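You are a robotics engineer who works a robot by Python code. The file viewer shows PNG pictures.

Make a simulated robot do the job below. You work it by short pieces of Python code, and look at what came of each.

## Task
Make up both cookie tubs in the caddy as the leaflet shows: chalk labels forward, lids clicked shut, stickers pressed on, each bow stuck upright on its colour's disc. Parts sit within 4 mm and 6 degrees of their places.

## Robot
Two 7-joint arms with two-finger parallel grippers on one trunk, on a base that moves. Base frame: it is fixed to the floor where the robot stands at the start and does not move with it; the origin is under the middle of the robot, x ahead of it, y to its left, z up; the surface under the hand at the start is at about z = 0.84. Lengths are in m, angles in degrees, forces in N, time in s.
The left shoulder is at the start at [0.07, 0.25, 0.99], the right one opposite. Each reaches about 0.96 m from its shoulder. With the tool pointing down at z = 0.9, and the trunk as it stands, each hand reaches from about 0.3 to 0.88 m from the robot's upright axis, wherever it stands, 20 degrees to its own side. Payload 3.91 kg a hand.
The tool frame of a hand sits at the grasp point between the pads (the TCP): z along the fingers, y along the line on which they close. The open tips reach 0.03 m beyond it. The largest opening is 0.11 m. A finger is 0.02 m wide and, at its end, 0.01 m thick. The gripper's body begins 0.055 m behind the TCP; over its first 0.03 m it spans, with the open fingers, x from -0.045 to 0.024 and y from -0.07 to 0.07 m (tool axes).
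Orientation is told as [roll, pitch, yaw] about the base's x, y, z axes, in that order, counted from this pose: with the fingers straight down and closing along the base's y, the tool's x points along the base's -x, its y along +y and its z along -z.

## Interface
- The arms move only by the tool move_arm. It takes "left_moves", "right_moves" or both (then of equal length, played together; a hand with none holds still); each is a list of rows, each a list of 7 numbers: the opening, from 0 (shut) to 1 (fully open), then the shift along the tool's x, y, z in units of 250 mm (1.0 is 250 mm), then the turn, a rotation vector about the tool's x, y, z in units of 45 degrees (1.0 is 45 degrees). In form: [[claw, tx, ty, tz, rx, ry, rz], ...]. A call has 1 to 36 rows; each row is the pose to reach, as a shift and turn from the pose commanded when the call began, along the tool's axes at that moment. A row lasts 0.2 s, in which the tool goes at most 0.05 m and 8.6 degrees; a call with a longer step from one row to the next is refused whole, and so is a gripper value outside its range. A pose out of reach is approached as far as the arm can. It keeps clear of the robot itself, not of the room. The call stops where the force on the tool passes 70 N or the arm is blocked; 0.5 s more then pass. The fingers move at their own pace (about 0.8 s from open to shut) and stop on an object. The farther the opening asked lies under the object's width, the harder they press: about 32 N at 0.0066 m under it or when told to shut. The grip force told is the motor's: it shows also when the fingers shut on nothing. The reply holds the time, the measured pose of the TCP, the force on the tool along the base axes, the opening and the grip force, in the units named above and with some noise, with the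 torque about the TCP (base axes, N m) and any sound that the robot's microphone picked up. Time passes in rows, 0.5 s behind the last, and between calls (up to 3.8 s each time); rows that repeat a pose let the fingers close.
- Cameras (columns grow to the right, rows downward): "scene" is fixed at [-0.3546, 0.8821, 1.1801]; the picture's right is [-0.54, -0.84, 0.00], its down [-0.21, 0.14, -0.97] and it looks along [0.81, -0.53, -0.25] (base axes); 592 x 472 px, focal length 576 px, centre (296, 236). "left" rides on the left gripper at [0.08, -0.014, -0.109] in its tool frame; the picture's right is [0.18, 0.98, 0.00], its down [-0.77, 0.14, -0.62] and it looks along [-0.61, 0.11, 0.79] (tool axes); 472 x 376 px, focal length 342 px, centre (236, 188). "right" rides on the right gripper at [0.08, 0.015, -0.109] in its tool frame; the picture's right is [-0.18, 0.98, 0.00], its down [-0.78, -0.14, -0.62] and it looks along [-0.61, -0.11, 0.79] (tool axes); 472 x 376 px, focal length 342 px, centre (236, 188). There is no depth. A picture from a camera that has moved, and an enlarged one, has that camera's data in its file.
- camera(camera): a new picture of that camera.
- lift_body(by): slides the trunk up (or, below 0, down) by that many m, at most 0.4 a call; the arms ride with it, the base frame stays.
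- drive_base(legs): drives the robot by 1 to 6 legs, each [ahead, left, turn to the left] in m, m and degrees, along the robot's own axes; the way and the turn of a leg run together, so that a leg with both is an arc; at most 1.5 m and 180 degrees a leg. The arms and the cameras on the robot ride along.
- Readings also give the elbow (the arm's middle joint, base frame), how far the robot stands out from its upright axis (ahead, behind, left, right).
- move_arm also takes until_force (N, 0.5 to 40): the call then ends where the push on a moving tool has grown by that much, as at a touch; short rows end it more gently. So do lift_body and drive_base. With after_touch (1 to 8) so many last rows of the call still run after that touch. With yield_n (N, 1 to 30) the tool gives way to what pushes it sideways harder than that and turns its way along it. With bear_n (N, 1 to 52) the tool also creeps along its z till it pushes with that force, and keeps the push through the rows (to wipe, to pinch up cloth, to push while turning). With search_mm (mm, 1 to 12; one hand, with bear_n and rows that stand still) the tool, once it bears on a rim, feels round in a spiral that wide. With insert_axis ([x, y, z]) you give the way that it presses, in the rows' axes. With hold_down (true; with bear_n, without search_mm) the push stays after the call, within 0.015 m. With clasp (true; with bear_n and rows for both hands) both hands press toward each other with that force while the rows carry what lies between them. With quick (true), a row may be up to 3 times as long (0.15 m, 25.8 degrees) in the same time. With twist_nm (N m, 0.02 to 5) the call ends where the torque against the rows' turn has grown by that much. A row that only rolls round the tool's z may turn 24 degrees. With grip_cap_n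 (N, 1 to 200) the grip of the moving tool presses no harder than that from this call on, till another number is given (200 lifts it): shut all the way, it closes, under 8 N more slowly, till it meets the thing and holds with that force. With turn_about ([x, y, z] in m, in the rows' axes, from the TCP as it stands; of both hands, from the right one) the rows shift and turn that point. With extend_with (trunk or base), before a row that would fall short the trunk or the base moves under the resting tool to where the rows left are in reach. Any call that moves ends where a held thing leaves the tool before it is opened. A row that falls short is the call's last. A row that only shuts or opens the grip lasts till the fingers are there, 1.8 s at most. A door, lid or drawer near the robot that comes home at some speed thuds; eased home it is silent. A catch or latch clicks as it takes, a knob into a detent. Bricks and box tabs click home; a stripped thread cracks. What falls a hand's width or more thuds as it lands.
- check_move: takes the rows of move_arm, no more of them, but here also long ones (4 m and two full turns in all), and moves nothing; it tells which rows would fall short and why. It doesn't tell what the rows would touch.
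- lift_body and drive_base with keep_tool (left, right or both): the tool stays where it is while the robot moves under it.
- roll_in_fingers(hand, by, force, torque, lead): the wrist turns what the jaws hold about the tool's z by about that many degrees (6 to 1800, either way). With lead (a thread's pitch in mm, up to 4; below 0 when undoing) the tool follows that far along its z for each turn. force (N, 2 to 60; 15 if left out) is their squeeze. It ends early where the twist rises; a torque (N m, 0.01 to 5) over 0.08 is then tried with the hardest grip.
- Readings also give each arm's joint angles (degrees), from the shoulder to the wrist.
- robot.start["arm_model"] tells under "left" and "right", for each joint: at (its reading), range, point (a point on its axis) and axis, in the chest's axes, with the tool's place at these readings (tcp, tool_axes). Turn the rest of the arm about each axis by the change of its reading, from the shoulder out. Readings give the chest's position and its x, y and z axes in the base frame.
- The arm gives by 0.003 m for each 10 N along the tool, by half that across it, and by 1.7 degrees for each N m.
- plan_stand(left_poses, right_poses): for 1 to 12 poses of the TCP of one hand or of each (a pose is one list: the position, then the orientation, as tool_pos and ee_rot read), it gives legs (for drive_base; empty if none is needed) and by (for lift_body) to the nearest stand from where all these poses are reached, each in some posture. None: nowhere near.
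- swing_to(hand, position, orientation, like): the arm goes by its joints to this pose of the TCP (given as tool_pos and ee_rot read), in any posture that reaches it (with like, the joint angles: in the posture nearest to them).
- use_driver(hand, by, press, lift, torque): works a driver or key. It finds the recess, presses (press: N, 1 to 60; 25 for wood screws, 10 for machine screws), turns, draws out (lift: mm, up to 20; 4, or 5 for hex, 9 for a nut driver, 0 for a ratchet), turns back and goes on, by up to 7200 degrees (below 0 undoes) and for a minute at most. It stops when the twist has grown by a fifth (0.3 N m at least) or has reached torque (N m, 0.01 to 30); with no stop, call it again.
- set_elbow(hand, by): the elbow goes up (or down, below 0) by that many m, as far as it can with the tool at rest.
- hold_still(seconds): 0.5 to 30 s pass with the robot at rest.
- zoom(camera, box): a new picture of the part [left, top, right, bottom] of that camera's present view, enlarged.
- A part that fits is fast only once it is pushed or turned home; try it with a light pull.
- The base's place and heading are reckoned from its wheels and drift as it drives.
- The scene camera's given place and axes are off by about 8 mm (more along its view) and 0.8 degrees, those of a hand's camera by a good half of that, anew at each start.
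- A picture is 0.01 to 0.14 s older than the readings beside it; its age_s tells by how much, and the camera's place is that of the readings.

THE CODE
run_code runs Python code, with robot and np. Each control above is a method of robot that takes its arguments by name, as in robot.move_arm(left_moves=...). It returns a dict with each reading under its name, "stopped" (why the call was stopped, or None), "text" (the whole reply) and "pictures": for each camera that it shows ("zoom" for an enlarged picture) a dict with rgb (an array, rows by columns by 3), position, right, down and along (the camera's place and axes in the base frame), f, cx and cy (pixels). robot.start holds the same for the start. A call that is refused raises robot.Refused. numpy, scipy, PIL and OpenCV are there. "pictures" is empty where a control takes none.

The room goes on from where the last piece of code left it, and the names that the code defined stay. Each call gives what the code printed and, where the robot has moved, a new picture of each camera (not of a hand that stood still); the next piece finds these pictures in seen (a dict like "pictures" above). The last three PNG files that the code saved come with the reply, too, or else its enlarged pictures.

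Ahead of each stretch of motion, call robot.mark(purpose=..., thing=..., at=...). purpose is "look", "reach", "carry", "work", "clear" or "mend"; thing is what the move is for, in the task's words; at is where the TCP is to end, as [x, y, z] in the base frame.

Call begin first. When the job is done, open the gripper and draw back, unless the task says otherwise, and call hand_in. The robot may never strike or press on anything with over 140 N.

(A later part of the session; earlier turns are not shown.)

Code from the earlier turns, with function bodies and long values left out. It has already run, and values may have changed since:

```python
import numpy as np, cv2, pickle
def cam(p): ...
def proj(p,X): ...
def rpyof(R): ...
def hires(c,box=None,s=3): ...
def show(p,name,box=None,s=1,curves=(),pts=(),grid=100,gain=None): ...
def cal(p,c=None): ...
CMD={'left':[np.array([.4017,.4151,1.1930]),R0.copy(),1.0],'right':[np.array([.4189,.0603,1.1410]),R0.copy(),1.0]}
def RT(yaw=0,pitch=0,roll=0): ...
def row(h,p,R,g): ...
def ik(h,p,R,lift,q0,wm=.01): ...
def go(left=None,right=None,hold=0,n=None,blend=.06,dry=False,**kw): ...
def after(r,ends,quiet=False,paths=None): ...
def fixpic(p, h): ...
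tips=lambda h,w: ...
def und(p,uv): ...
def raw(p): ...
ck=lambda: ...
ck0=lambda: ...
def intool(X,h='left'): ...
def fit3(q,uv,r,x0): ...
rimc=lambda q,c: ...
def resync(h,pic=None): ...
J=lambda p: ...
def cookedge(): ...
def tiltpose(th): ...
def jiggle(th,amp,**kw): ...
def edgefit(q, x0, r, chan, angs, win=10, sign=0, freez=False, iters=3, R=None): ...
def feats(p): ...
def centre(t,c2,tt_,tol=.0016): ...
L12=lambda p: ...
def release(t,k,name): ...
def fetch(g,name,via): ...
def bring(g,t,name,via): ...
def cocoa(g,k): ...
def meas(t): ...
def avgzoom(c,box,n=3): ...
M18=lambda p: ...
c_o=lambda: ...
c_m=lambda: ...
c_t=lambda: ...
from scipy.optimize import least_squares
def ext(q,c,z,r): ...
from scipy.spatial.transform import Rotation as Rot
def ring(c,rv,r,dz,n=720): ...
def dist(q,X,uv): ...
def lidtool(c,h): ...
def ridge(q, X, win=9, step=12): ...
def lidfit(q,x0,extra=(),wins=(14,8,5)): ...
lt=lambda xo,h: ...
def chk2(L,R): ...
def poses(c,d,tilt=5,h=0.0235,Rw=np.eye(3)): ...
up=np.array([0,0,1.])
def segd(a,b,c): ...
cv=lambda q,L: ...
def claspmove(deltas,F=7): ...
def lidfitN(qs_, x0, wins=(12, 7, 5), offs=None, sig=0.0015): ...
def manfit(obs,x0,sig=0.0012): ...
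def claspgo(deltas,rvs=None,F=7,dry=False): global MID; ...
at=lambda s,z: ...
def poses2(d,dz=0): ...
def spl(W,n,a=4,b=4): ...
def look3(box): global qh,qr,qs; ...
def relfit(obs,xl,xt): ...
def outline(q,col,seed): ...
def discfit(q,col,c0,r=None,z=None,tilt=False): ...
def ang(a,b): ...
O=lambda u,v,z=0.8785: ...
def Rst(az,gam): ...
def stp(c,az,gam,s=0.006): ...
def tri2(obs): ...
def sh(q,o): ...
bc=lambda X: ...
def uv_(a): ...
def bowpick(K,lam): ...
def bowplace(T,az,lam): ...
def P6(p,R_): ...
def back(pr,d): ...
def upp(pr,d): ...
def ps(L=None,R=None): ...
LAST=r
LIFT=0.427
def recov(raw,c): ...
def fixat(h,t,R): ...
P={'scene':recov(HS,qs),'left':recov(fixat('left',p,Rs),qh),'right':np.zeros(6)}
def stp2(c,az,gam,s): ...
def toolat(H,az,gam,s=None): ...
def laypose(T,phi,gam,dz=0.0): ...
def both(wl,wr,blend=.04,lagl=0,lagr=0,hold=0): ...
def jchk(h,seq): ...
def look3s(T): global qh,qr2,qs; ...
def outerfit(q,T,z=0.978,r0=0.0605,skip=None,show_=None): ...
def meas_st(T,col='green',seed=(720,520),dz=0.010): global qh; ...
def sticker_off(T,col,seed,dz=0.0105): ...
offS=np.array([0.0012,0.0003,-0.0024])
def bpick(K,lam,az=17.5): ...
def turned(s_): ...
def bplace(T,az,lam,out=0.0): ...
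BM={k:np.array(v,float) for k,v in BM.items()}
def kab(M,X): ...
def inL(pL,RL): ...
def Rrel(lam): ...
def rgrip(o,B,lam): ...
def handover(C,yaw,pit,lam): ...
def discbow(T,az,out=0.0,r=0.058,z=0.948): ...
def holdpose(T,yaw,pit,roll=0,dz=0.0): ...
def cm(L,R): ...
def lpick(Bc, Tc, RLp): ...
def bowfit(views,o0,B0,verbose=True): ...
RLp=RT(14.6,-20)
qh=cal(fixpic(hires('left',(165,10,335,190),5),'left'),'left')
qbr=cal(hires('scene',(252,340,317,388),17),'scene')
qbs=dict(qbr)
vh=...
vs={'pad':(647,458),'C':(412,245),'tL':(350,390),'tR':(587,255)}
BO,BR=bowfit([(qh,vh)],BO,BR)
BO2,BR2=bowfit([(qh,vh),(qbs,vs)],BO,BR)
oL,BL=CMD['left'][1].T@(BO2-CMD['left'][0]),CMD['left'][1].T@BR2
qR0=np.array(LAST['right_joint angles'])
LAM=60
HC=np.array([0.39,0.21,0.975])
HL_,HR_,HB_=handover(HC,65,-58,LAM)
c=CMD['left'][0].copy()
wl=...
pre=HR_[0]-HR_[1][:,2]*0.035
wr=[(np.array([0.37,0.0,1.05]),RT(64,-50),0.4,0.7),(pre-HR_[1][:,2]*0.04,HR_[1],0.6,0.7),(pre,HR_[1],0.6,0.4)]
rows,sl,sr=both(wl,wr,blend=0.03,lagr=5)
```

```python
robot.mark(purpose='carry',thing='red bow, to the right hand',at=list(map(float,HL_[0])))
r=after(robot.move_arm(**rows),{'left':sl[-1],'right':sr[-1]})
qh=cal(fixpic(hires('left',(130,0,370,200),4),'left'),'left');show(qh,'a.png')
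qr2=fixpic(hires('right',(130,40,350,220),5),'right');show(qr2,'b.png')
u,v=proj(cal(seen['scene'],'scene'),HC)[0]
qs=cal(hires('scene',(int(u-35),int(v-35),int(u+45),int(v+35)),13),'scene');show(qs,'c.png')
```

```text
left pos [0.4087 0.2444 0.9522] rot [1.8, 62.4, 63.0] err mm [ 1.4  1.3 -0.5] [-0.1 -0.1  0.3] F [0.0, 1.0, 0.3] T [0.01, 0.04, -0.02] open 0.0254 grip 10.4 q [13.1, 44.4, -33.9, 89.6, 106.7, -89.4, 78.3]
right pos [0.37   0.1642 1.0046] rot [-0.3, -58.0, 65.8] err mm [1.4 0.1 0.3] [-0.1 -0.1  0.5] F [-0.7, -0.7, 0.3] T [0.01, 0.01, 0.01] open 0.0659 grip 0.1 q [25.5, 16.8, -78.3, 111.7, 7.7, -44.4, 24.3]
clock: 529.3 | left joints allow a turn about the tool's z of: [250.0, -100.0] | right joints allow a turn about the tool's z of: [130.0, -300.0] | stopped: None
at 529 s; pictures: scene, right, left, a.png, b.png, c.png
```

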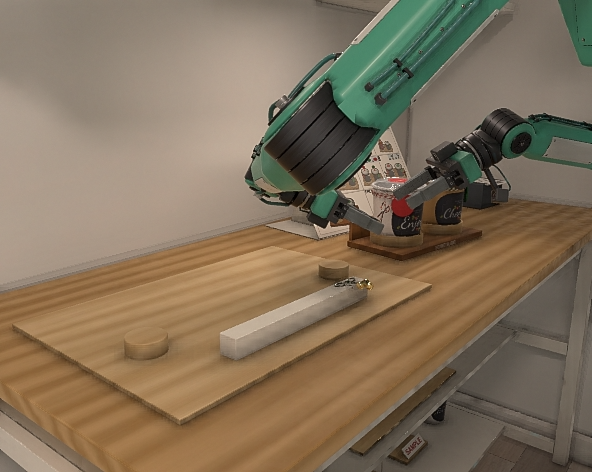

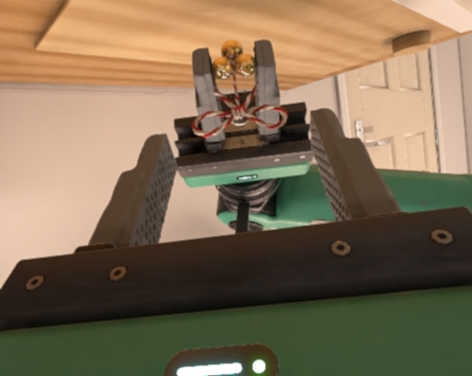

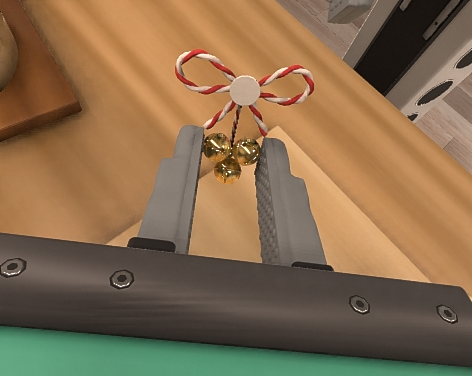

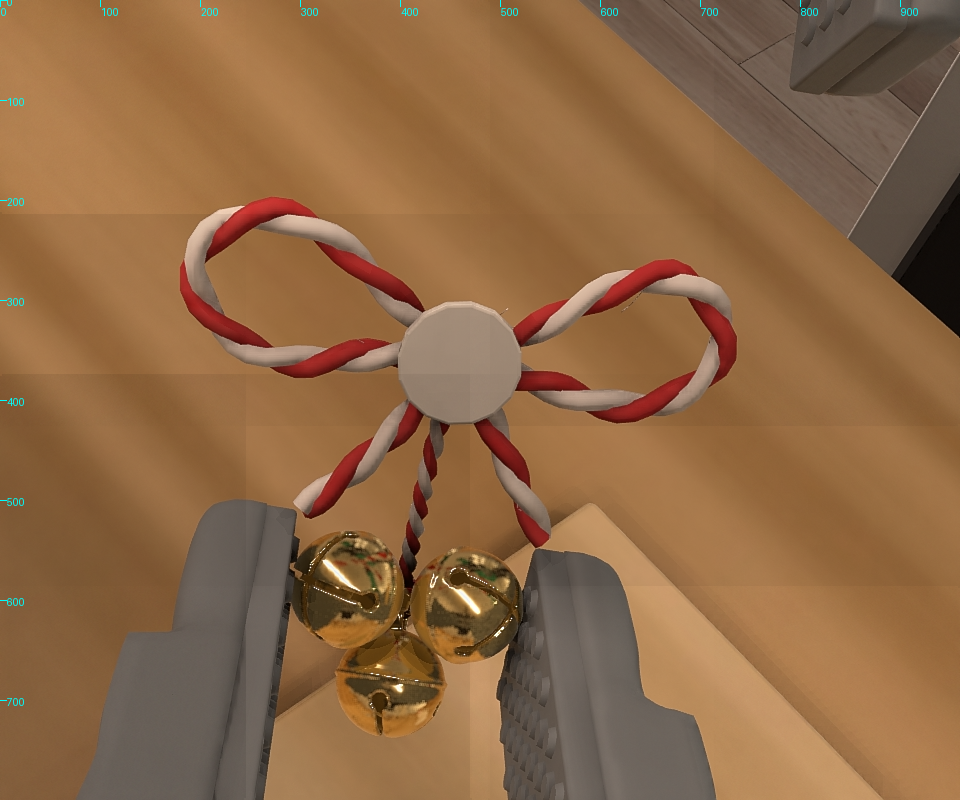

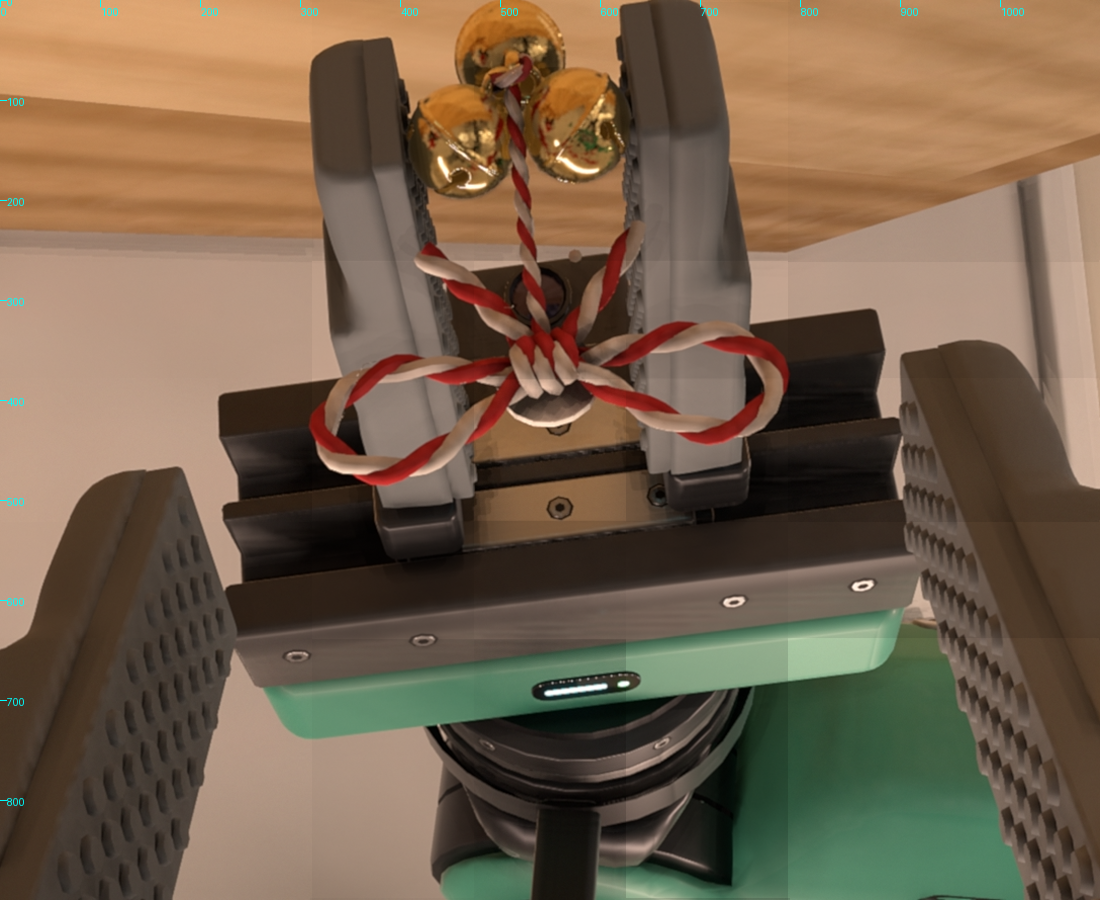

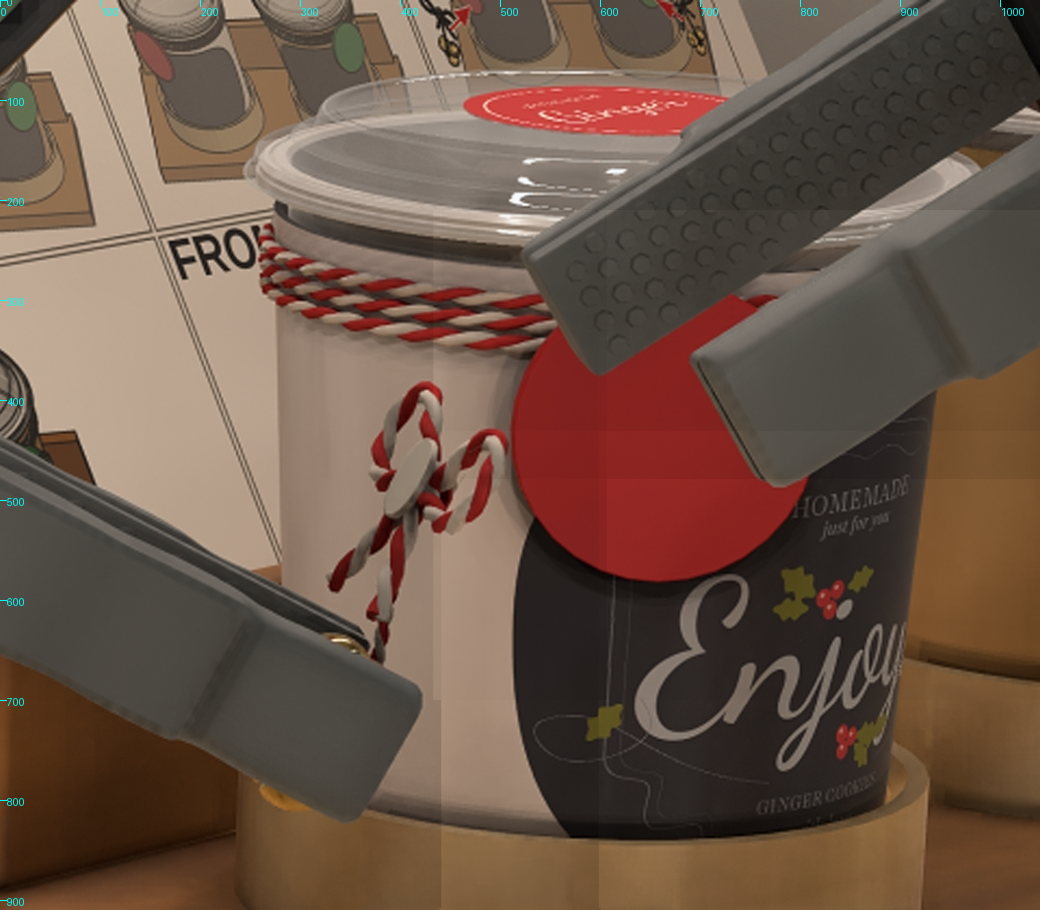

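```python
pR,RR=CMD['right'][:2];pL,RL=CMD['left'][:2]
w=0.06595/2+0.0008
def fing(sx,sy): return np.array([sx*0.0096,sy*w,0.030])
vl={'pad':(460,363),'A':(467,606),'C':(347,590),'B':(391,683),'tL':(545,540),'tR':(302,511),'eL':(737,340),'eR':(180,275)}
vr={'A':(459,140),'C':(577,124),'B':(510,55),'tL':(424,254),'tR':(636,227),'eL':(310,425),'eR':(789,372)}
vsn={'pad':(408,477),'tL':(337,585),'tR':(380,614)}
# which side is which
o0,B0=pL+RL@oL,RL@BL
print({k:np.round(proj(qr2,o0+B0@BM[k])[0]) for k in BM})
print({k:np.round(proj(qs,o0+B0@BM[k]-offS)[0]) for k in BM})
for sx in(1,-1):
    for sy in (1,-1): X=pR+RR@fing(sx,sy);print(sx,sy,np.round(proj(qr2,X)[0]),np.round(proj(qs,X-offS)[0]),np.round(proj(qh,X)[0]))
```

```text
{'pad': array([538., 380.]), 'A': array([563., 111.]), 'C': array([447., 132.]), 'B': array([497.,  40.]), 'eL': array([782., 347.]), 'eR': array([297., 427.]), 'tL': array([630., 215.]), 'tR': array([411., 251.])}
{'pad': array([430., 462.]), 'A': array([379., 689.]), 'C': array([352., 666.]), 'B': array([322., 754.]), 'eL': array([525., 493.]), 'eR': array([413., 414.]), 'tL': array([400., 607.]), 'tR': array([353., 568.])}
1 1 [892. 355.] [769. 459.] [790.  91.]
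1 -1 [152. 476.] [612. 361.] [132. -19.]
-1 1 [902. 540.] [701. 339.] [875.  20.]
-1 -1 [213. 645.] [547. 247.] [ 116. -115.]
at 529 s; pictures: none, as the robot has not moved
```

```python
vr={'C':(459,140),'A':(577,124),'B':(510,55),'tR':(424,254),'tL':(636,227),'eR':(310,425),'eL':(789,372)}
vsn={'pad':(408,477),'tR':(337,585),'tL':(380,614)}
fr={(1,1):(901,354),(1,-1):(181,467),(-1,-1):(236,635)}
fs_={(1,-1):(598,377),(-1,-1):(521,256),(-1,1):(690,358)}
fl={(1,1):(790,88)}
def camadj(q_,x):
    o,R=cam(q_);U,_,Vt=np.linalg.svd(R);R=U@Vt;R2=Rot.from_rotvec(x[3:]).as_matrix()@R
    q=dict(q_);q.update(position=o+R.T@x[:3],right=R2[0],down=R2[1],along=R2[2]);return q
def shift(q_,d): q=dict(q_);q['position']=q_['position']+d;return q
def rmm(q_,X,U):
    X=np.array(X);d=np.linalg.norm(X-q_['position'],axis=1);return ((proj(q_,X)-np.array(U,float))*d[:,None]/q_['f']*1e3).ravel()
def f(x):
    pc,dR,dS=x[:6],x[6:9],x[9:12];o=o0+x[12:15];B=Rot.from_rotvec(x[15:18]).as_matrix()@B0
    qR_=shift(camadj(qr2,pc),dR);qS_=shift(qs,offS+dS)
    bp=lambda ob:([o+B@BM[k] for k in ob],list(ob.values()))
    fp=lambda ob:([pR+dR+RR@fing(*k) for k in ob],list(ob.values()))
    return np.r_[rmm(qh,*bp(vl))/0.3,rmm(qR_,*bp(vr))/0.3,rmm(qS_,*bp(vsn))/0.4,rmm(qR_,*fp(fr))/0.3,rmm(qS_,*fp(fs_))/0.4,rmm(qh,*fp(fl))/0.5,
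                 pc/np.array([.004]*3+[.0087]*3),dR/0.0015,dS/0.003,x[12:15]/0.001,x[15:18]/0.04]
s=least_squares(f,np.zeros(18),x_scale=[1e-3]*3+[.005]*3+[1e-3]*9+[.02]*3,loss='soft_l1')
print(np.round(s.x*1e3,1));print(np.round(s.fun,1))
sd=np.sqrt(np.diag(np.linalg.inv(s.jac.T@s.jac)));print(np.round(sd*1e3,1))
P['right']=s.x[:6].copy();dR=s.x[6:9];oH=o0+s.x[12:15];BH=Rot.from_rotvec(s.x[15:18]).as_matrix()@B0
for k in ('eL','eR','pad'): print(k,np.round(RR.T@(oH+BH@BM[k]-pR-dR)*1e3,1))
print(np.round(Rot.from_matrix(RR.T@BH@Rrel(LAM)).as_rotvec(degrees=True),1))
```

```text
[ -2.9   1.6  -4.1  -3.   -7.9   3.8  -0.2   0.2   0.1  -0.3  -2.2   2.2   0.7   0.4   0.7   6.9  20.2 -23.5]
[-0.9  0.3  0.3 -1.4  0.7 -0.4  1.2  0.4 -0.3  0.3  0.6 -0.4 -2.4  2.8 -0.7 -1.1  1.1  0.5 -0.6  0.1  0.4 -1.  -0.1  0.5  0.7  0.2  0.2 -0.1 -1.2
 -4.5  0.6 -1.  -0.4 -1.  -0.3  1.2  0.1 -0.  -0.5  0.7 -0.2  0.1  0.   0.1  4.4  2.7 -1.1 -0.5  0.7  0.6 -0.7  0.4 -1.  -0.3 -0.9  0.4 -0.1  0.1
  0.1 -0.1 -0.7  0.7  0.7  0.4  0.7  0.2  0.5 -0.6]
[ 1.6  1.1  0.8  6.6  9.3  4.4  0.5  0.5  0.6  2.5  2.2  0.9  0.3  0.4  0.6  9.7  9.1 12.3]
eL [-3.7 25.8 59.2]
eR [ -2.1 -26.9  58.8]
pad [-4.5 -0.6 64.1]
[0.5 0.1 1.7]
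at 529 s; pictures: none, as the robot has not moved
```

```python
pt,Rt=rgrip(oH,BH,LAM);pt=pt-dR
robot.mark(purpose='reach',thing='red bow',at=list(map(float,pt)))
r=go(right=[(pt-Rt[:,2]*0.012,Rt,0.56,0.3),(pt,Rt,0.545,0.18)],blend=0.004,hold=1)
qh=cal(fixpic(hires('left',(130,0,370,200),4),'left'),'left');show(qh,'a.png')
qr2=cal(fixpic(hires('right',(130,40,350,220),5),'right'),'right');show(qr2,'b.png',pts=proj(qr2,np.array([oH-dR+BH@BM[k] for k in BM])))
qs=cal(hires('scene',(int(u-35),int(v-35),int(u+45),int(v+35)),13),'scene');show(qs,'c.png')
```

```text
right pos [0.3839 0.191  0.9854] rot [1.9, -58.0, 62.4] err mm [ 1.8 -0.7 -0.9] [ 0.  -0.3  0.4] F [0.1, -0.1, -0.4] T [0.0, -0.01, 0.04] open 0.0611 grip 0.0 q [25.1, 12.7, -77.7, 105.3, 7.3, -42.2, 24.8]
clock: 530.6 | right joints allow a turn about the tool's z of: [110.0, -300.0] | stopped: None
at 531 s; pictures: scene, right, a.png, b.png, c.png
```

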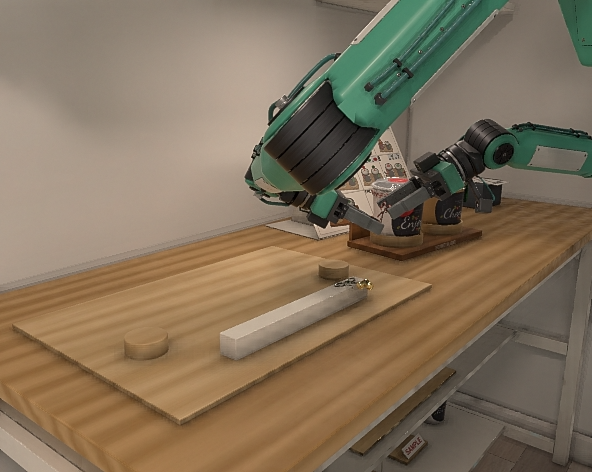

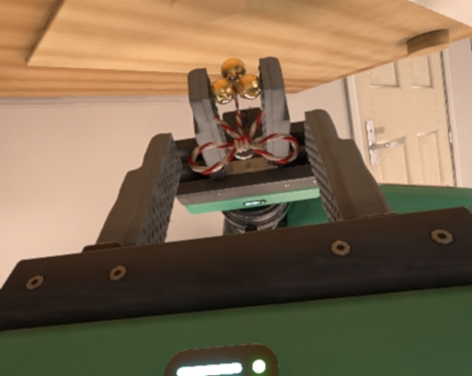

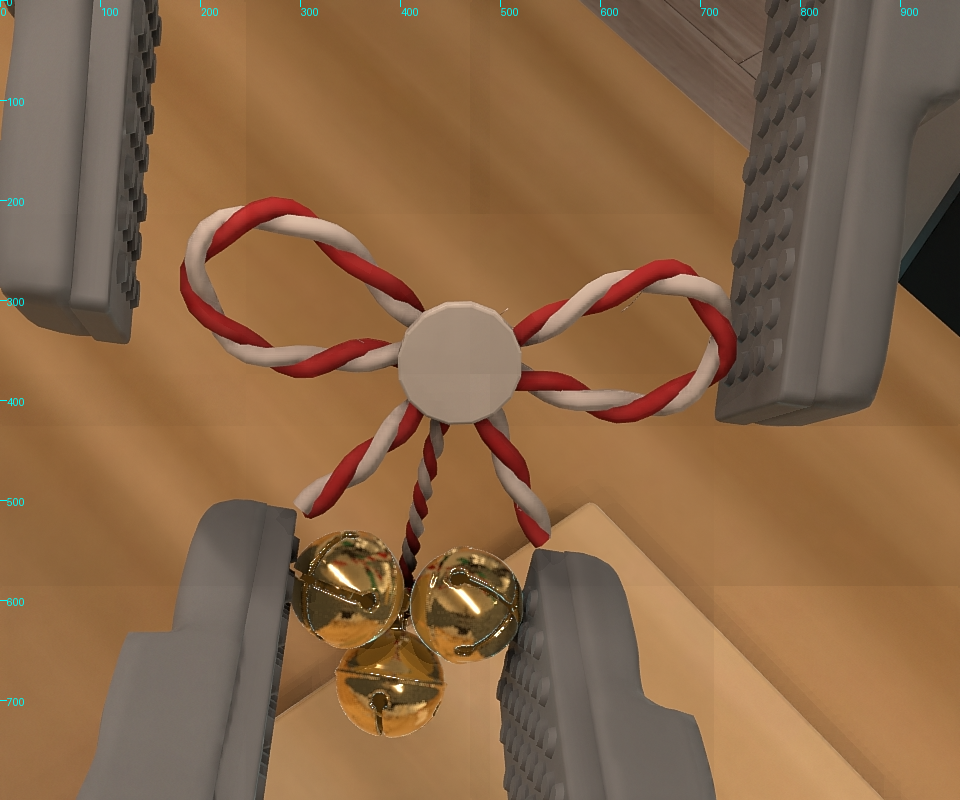

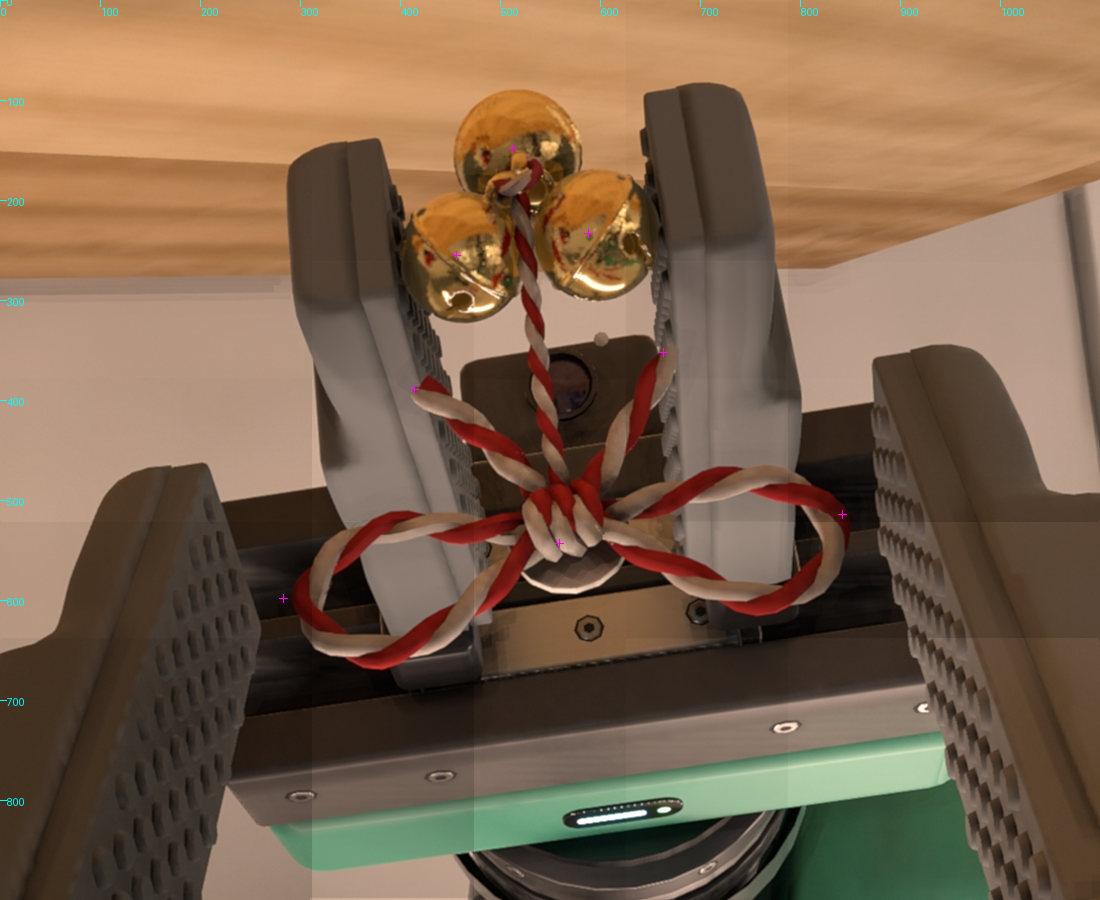

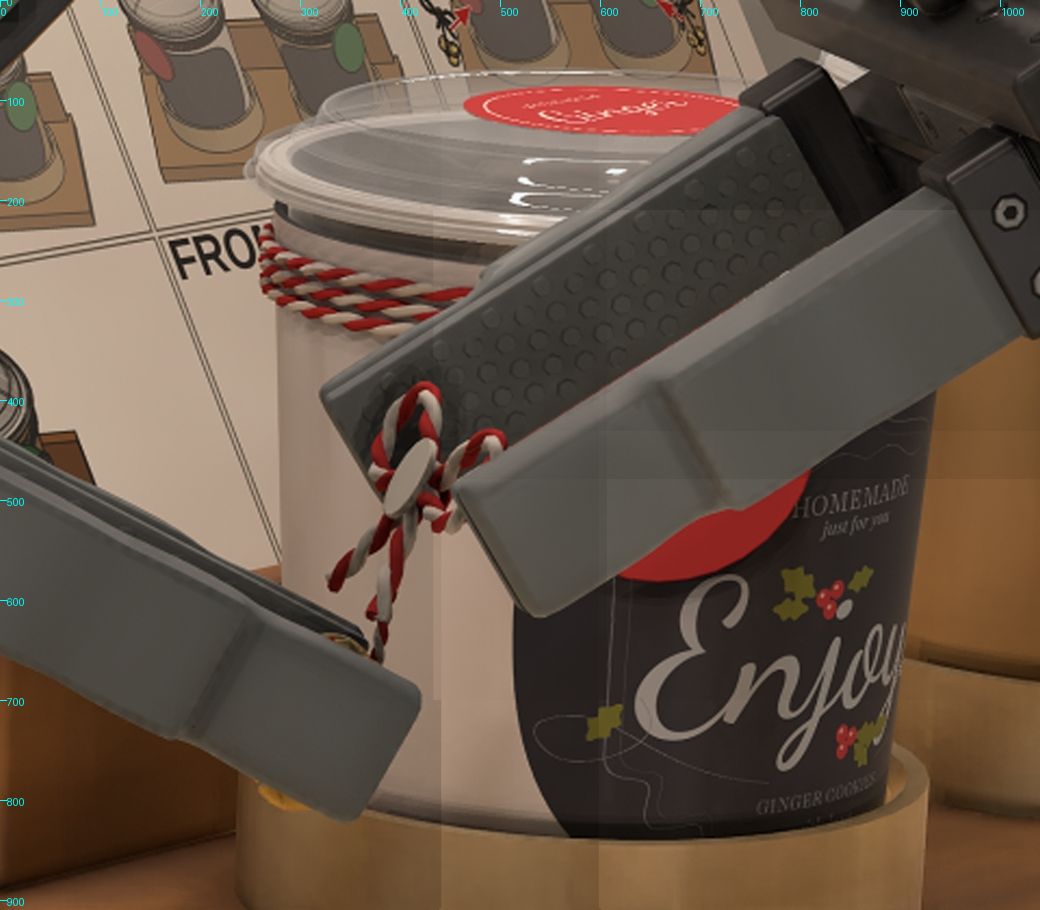

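```python
c,Rt=CMD['right'][0].copy(),CMD['right'][1].copy();c=c+Rt[:,1]*0.0007
rows=[row('right',c,Rt,g) for g in (0.515,0.49,0.465,0.44,0.42,0.41,0.41)]
r=after(robot.move_arm(right_moves=rows,grip_cap_n=28),{'right':(c,Rt,0.41)})
print(r['left_force'],r['left_opening'],r['left_grasp_force'])
qh=cal(fixpic(hires('left',(130,0,370,200),4),'left'),'left');show(qh,'a.png')
qr2=cal(fixpic(hires('right',(130,40,350,220),5),'right'),'right');show(qr2,'b.png')
```

```text
right pos [0.3812 0.1908 0.9861] rot [2.0, -57.8, 62.2] err mm [-0.6 -1.1 -0.1] [-0.1 -0.1  0.2] F [1.1, -0.3, 1.2] T [-0.01, -0.03, -0.04] open 0.0518 grip 24.6 q [25.0, 12.6, -77.7, 105.4, 7.3, -42.6, 24.8]
clock: 532.5 | right joints allow a turn about the tool's z of: [110.0, -300.0] | stopped: None
[-0.5, 1.5, -0.8] 0.0254 10.6
at 533 s; pictures: scene, right, a.png, b.png
```

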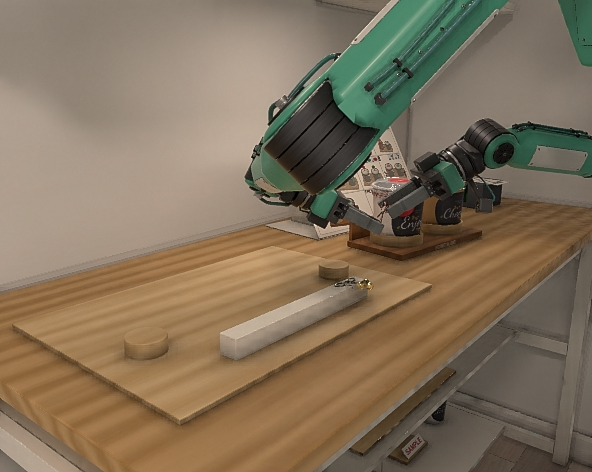

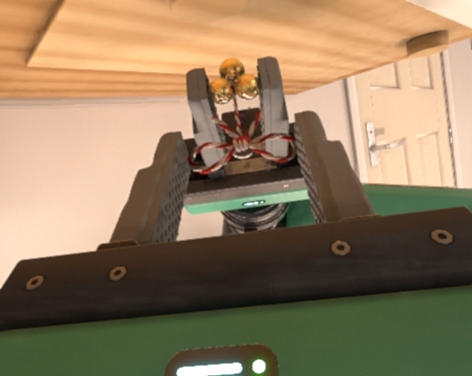

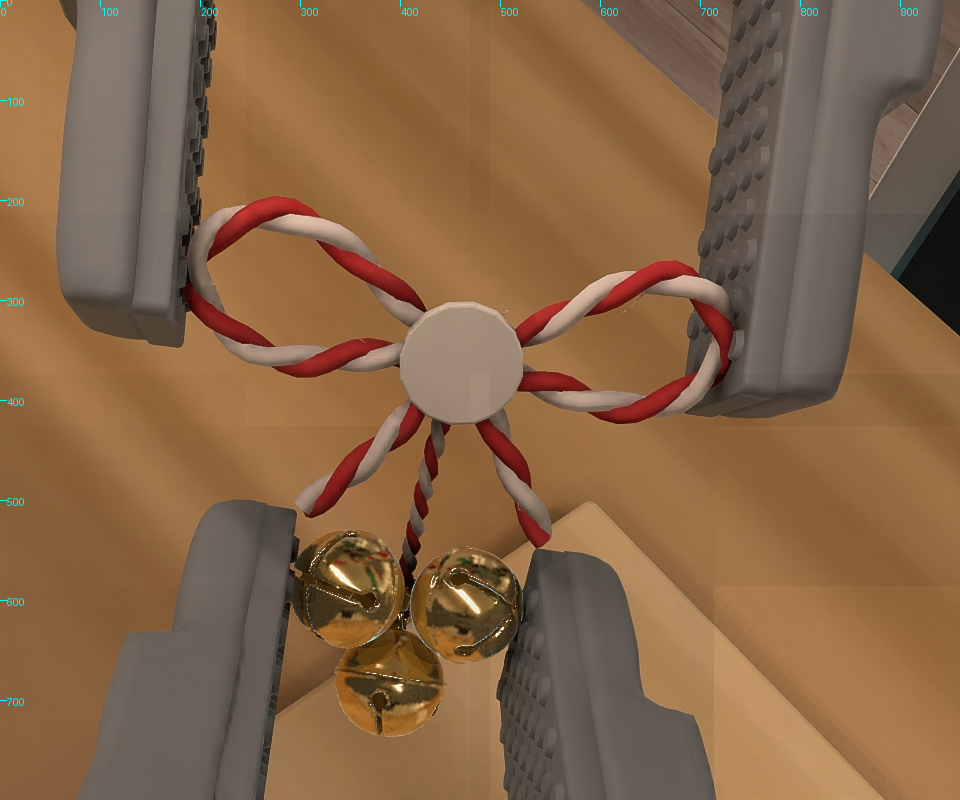

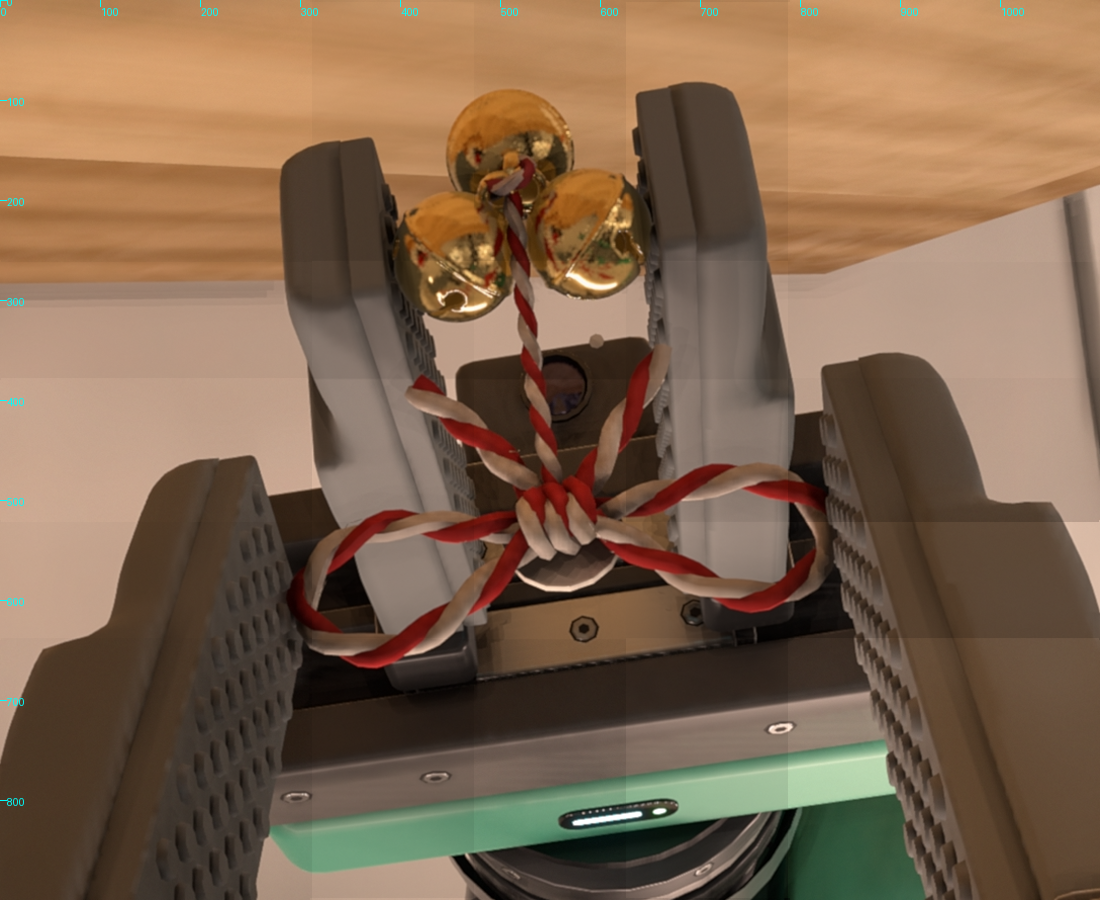

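```python
c,Rc=CMD['left'][0].copy(),CMD['left'][1].copy()
robot.mark(purpose='clear',thing='red bow',at=list(map(float,c-Rc[:,2]*0.03)))
rows=[row('left',c-Rc[:,2]*d_,Rc,g) for d_,g in ((0,0.33),(0.002,0.34),(0.008,0.34),(0.018,0.34),(0.027,0.34),(0.031,0.34))]
r=after(robot.move_arm(left_moves=rows),{'left':(c-Rc[:,2]*0.031,Rc,0.34)})
print(r['right_opening'],r['right_grasp_force'])
qh=cal(fixpic(hires('left',(150,0,370,160),5),'left'),'left');show(qh,'a.png')
qr2=cal(fixpic(hires('right',(130,40,350,220),5),'right'),'right');show(qr2,'b.png')
qs=cal(hires('scene',(int(u-20),int(v-15),int(u+25),int(v+30)),20),'scene');show(qs,'c.png')
```

```text
left pos [0.4222 0.2689 0.9674] rot [1.7, 62.3, 63.0] err mm [1.1 1.6 0.5] [ 0.  -0.2  0.4] F [0.1, -0.1, 0.4] T [-0.02, -0.02, 0.0] open 0.0366 grip 0.0 q [14.9, 45.8, -32.8, 87.8, 108.5, -92.2, 77.5]
clock: 534.4 | left joints allow a turn about the tool's z of: [250.0, -100.0] | stopped: None
0.0518 24.6
at 534 s; pictures: scene, left, a.png, b.png, c.png
```

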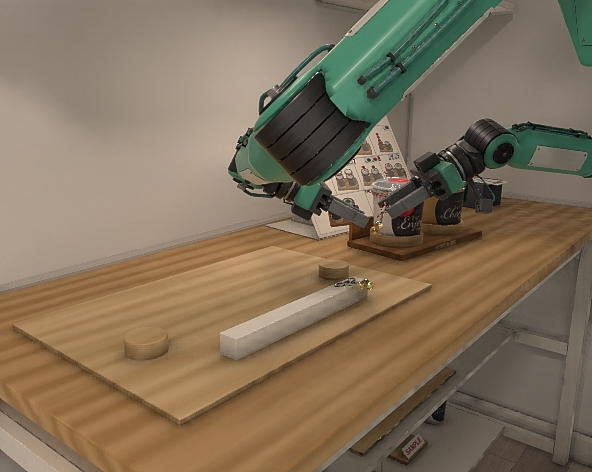

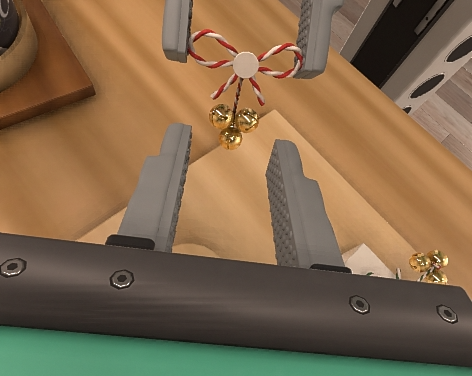

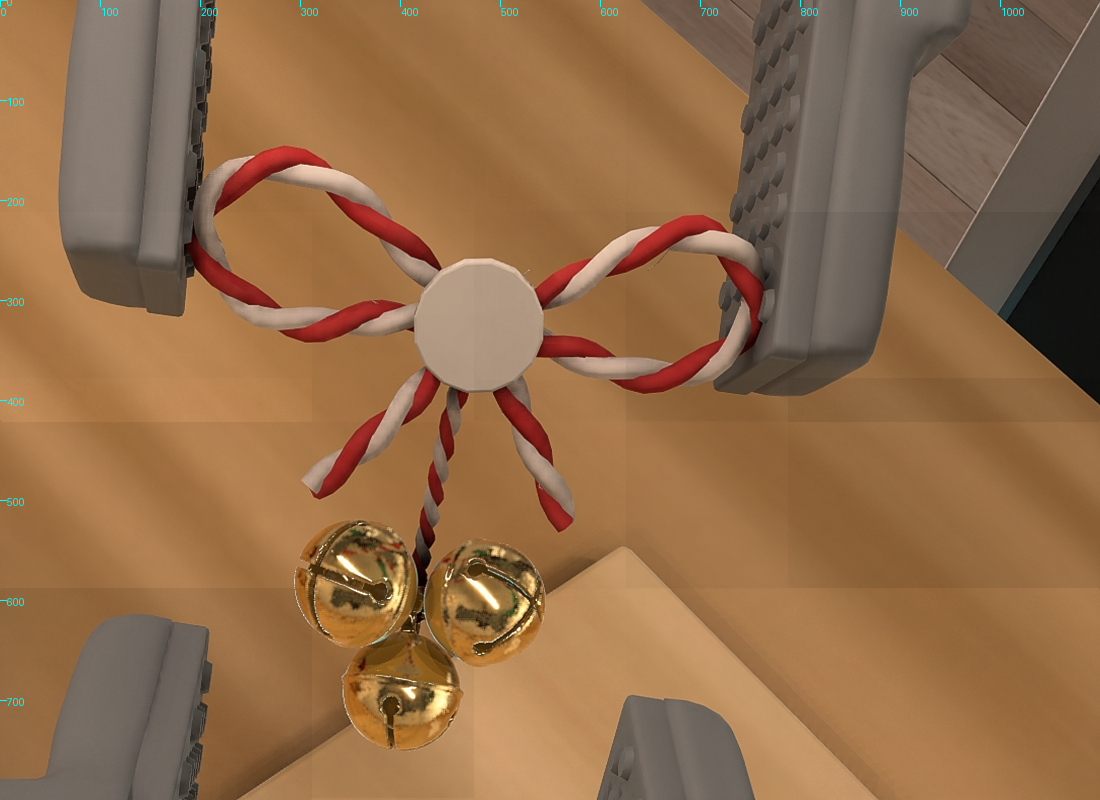

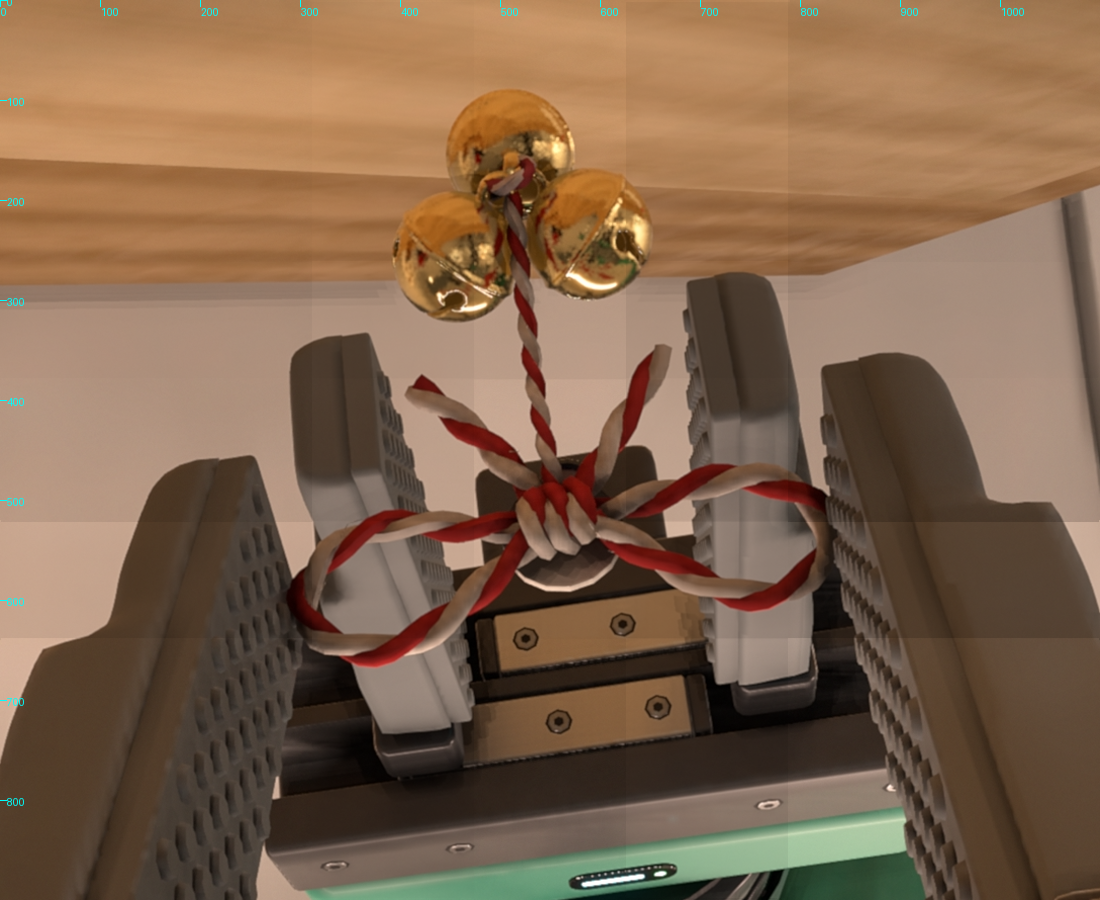

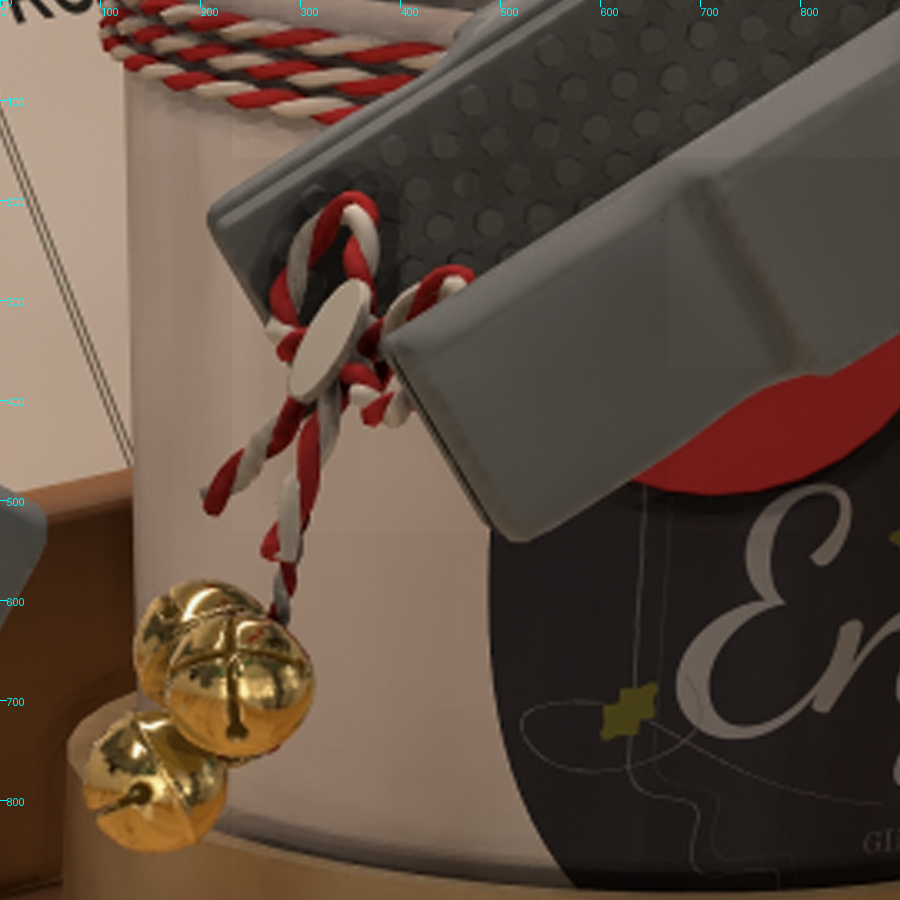

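```python
pR,RR=CMD['right'][:2]
vl={'pad':(479,325),'A':(484,603),'C':(356,584),'B':(402,688),'tL':(565,526),'tR':(311,489)}
vr={'C':(453,256),'A':(590,234),'B':(510,153),'tR':(414,387),'tL':(662,348),'eR':(289,597)}
vsn={'pad':(328,340),'A':(240,687),'B':(154,780),'C':(207,652),'tR':(210,505),'tL':(278,555)}
w=0.0518/2+0.0008
fs_={(-1,-1):(211,222),(-1,1):(388,347),(1,1):(490,525)};fl={(1,-1):(183,314),(1,1):(715,389)}
def inhand(views,fviews,o0,B0):
    def f(x):
        o=o0+x[:3];B=Rot.from_rotvec(x[3:6]).as_matrix()@B0;out=[]
        for i,(q_,ob) in enumerate(views):
            d=x[6+3*(i-1):9+3*(i-1)] if i else np.zeros(3);q2=shift(q_,d)
            out.append(rmm(q2,[o+B@BM[k] for k in ob],list(ob.values()))/0.3)
            if fviews[i]: out.append(rmm(q2,[pR+RR@fing(*k) for k in fviews[i]],list(fviews[i].values()))/0.5)
            if i: out.append(d/0.002)
        return np.concatenate(out)
    n=6+3*(len(views)-1)
    s=least_squares(f,np.zeros(n),x_scale=[1e-3]*3+[.02]*3+[1e-3]*(n-6),loss='soft_l1');print(np.round(s.x*1e3,1),np.round(s.fun,1))
    o=o0+s.x[:3];B=Rot.from_rotvec(s.x[3:6]).as_matrix()@B0;return RR.T@(o-pR),RR.T@B
oR,BRr=inhand([(qr2,vr),(qh,vl),(shift(qs,offS),vsn)],[None,fl,fs_],oH-dR,BH)
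print(oR,np.round(Rot.from_matrix(BRr@Rrel(60)).as_rotvec(degrees=True),1),[np.round((oR+BRr@BM[k])*1e3,1) for k in('eL','eR')])
def rtool(o,B): R_=B@BRr.T;return o-R_@oR,R_
from scipy.spatial import cKDTree
def boxpts(x,y,z,st=0.008):
    g=[np.linspace(a,b,max(2,int((b-a)/st)+1)) for a,b in(x,y,z)];return np.array(np.meshgrid(*g)).reshape(3,-1).T
def handpts(h,p,R,w_):
    cy=-0.015 if h=='left' else 0.015
    cyl=np.array([[0.05*np.cos(a),0.05*np.sin(a),z] for a in np.arange(0,6.28,.2) for z in np.arange(-0.25,-0.12,0.01)])
    X=np.vstack([boxpts((-.01,.01),(w_/2,w_/2+.014),(-.055,.03)),boxpts((-.01,.01),(-w_/2-.014,-w_/2),(-.055,.03)),boxpts((-.045,.026),(-.07,.07),(-.125,-.055)),boxpts((.06,.11),(cy-.024,cy+.024),(-.145,-.09)),cyl])
    return p+X@R.T
def gap(L,Rr,wl_=0,wr_=0.052): return cKDTree(handpts('left',*L,wl_)).query(handpts('right',*Rr,wr_))[0].min()
TLn=np.array([0.5402,0.0445])
Rp=rtool(*discbow(TLn,148));print(Rp[0],rpyof(Rp[1]))
qL0=np.array(LAST['left_joint angles'])
for hy,hp in ((60,35),(45,30),(35,20),(30,30),(20,20),(10,15),(0,20),(-20,20)):
    H=holdpose(TLn,hy,hp);ql_,e,m,el=ik('left',*H,LIFT,qL0)
    print(hy,hp,np.round(ql_),round(e,3),round(m),np.round(el,2),'gap',round(gap(H,Rp),3),'max x',round(handpts('left',*H,0)[:,0].max(),3))
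```

```text
[ -0.1   1.7  -0.6  12.2 -21.6  -7.5   1.6   1.5   0.4  -0.1  -0.8   2.3] [ 0.8  0.3 -1.5 -0.4 -0.3 -0.2  0.6  0.6 -0.1  0.2 -0.2 -0.9 -0.6  0.1 -0.3 -0.5  0.2  0.   0.2  2.4  0.2  0.   0.5 -0.5 -0.9 -0.2  0.3  0.   0.8
  0.7  0.2  0.1 -0.4  0.7 -0.5  0.3  1.4 -0.3 -0.3  0.3 -1.3 -0.8  1.2  2.4  1.6 -1.5 -0.9 -0.4  0.1 -0.1 -0.4  1.2]
[-0.0042  0.0005  0.0303] [ 0.8 -1.2 -0.5] [array([-2.2, 27. , 25.6]), array([ -2.6, -25.8,  24.9])]
[0.4751 0.0842 0.9725] [  1.0208 -28.8136 -32.5137]
60 35 [ 57.  31. -77.  86.  96. -71. 106.] 0.0 44 [0.37 0.44 1.23] gap 0.003 max x 0.668
45 30 [ 63.  27. -84.  82.  97. -76.  95.] 0.0 39 [0.4  0.41 1.25] gap 0.015 max x 0.686
35 20 [ 68.  25. -90.  85.  91. -77.  93.] 0.0 38 [0.41 0.4  1.28] gap 0.02 max x 0.667
30 30 [ 67.  23. -89.  77. 101. -81.  80.] 0.0 34 [0.42 0.39 1.27] gap 0.028 max x 0.706
20 20 [ 70.  22. -93.  82.  93. -81.  78.] 0.0 34 [0.43 0.38 1.29] gap 0.029 max x 0.677
10 15 [ 72.  21. -96.  84.  89. -81.  73.] 0.0 34 [0.43 0.37 1.3 ] gap 0.031 max x 0.66
0 20 [ 73.  18. -97.  79.  94. -85.  60.] 0.0 30 [0.44 0.35 1.3 ] gap 0.045 max x 0.683
-20 20 [  74.   15. -100.   78.   92.  -88.   43.] 0.0 27 [0.45 0.33 1.31] gap 0.044 max x 0.678
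at 534 s; pictures: none, as the robot has not moved
```

```python
H=holdpose(TLn-uv_(5)[:2]*0.006,5,22)
Rpre=rtool(*discbow(TLn,148,0.022))
c=CMD['left'][0].copy()
wl=[(np.array([0.47,0.275,1.04]),RT(48,46),0.15,0.8),(np.array([0.54,0.15,1.065]),RT(18,28),0.0,0.8),(H[0]+up*0.03,H[1],0.0,0.7),(H[0]+up*0.008,H[1],0.0,0.3)]
wr=[(np.array([0.40,0.15,0.985]),RT(20,-40),0.41,0.8),(Rpre[0]+uv_(148)*0.02,Rpre[1],0.41,0.8),(Rpre[0],Rpre[1],0.41,0.3)]
rows,sl,sr=both(wl,wr,blend=0.02,lagr=2)
jchk('left',sl[::2]);jchk('right',sr[::2])
print([round(gap(a_[:2],b_[:2]),3) for a_,b_ in zip(sl,sr)])
def tubgap(X,T): 
    d=np.hypot(X[:,0]-T[0],X[:,1]-T[1])-0.061;dz=X[:,2]-0.99;return np.where((d>0)&(dz>0),np.hypot(d,dz),np.maximum(d,dz)).min()
print('L-tub',[round(tubgap(handpts('left',a_[0],a_[1],a_[2]*.11),TLn),3) for a_ in sl])
print('R-tub',[round(tubgap(handpts('right',b_[0],b_[1],0.052),TLn),3) for b_ in sr])
print('R low',[round(handpts('right',b_[0],b_[1],0.052)[:,2].min(),3) for b_ in sr])
```

```text
22 min dist 0.09 every row is in reach
left [(87, np.float64(0.0), 31), (91, np.float64(0.0), 33), (92, np.float64(0.0), 32), (91, np.float64(0.0), 31), (89, np.float64(0.0), 30), (86, np.float64(0.0), 30), (83, np.float64(0.0), 30), (80, np.float64(0.0), 31), (80, np.float64(0.0), 31), (80, np.float64(0.0), 31), (80, np.float64(0.0), 31)]
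right [(104, np.float64(0.0), 34), (105, np.float64(0.0), 34), (106, np.float64(0.0), 33), (106, np.float64(0.0), 31), (105, np.float64(0.0), 27), (103, np.float64(0.0), 24), (101, np.float64(0.0), 21), (98, np.float64(0.0), 18), (95, np.float64(0.0), 14), (92, np.float64(0.0), 9), (91, np.float64(0.0), 7)]
[np.float64(0.029), np.float64(0.033), np.float64(0.05), np.float64(0.071), np.float64(0.081), np.float64(0.083), np.float64(0.086), np.float64(0.092), np.float64(0.099), np.float64(0.105), np.float64(0.103), np.float64(0.102), np.float64(0.103), np.float64(0.108), np.float64(0.102), np.float64(0.099), np.float64(0.099), np.float64(0.096), np.float64(0.086), np.float64(0.075), np.float64(0.066), np.float64(0.061)]
L-tub [np.float64(0.147), np.float64(0.146), np.float64(0.146), np.float64(0.148), np.float64(0.138), np.float64(0.119), np.float64(0.1), np.float64(0.082), np.float64(0.066), np.float64(0.053), np.float64(0.041), np.float64(0.036), np.float64(0.032), np.float64(0.023), np.float64(0.013), np.float64(0.007), np.float64(0.007), np.float64(0.007), np.float64(0.007), np.float64(0.007), np.float64(0.007), np.float64(0.007)]
R-tub [np.float64(0.076), np.float64(0.076), np.float64(0.077), np.float64(0.078), np.float64(0.08), np.float64(0.082), np.float64(0.085), np.float64(0.083), np.float64(0.076), np.float64(0.07), np.float64(0.064), np.float64(0.059), np.float64(0.054), np.float64(0.05), np.float64(0.047), np.float64(0.045), np.float64(0.044), np.float64(0.042), np.float64(0.039), np.float64(0.033), np.float64(0.023), np.float64(0.018)]
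R low [np.float64(0.941), np.float64(0.941), np.float64(0.943), np.float64(0.947), np.float64(0.952), np.float64(0.957), np.float64(0.957), np.float64(0.956), np.float64(0.955), np.float64(0.955), np.float64(0.954), np.float64(0.953), np.float64(0.951), np.float64(0.949), np.float64(0.947), np.float64(0.946), np.float64(0.944), np.float64(0.943), np.float64(0.942), np.float64(0.941), np.float64(0.941), np.float64(0.941)]
at 534 s; pictures: scene
```

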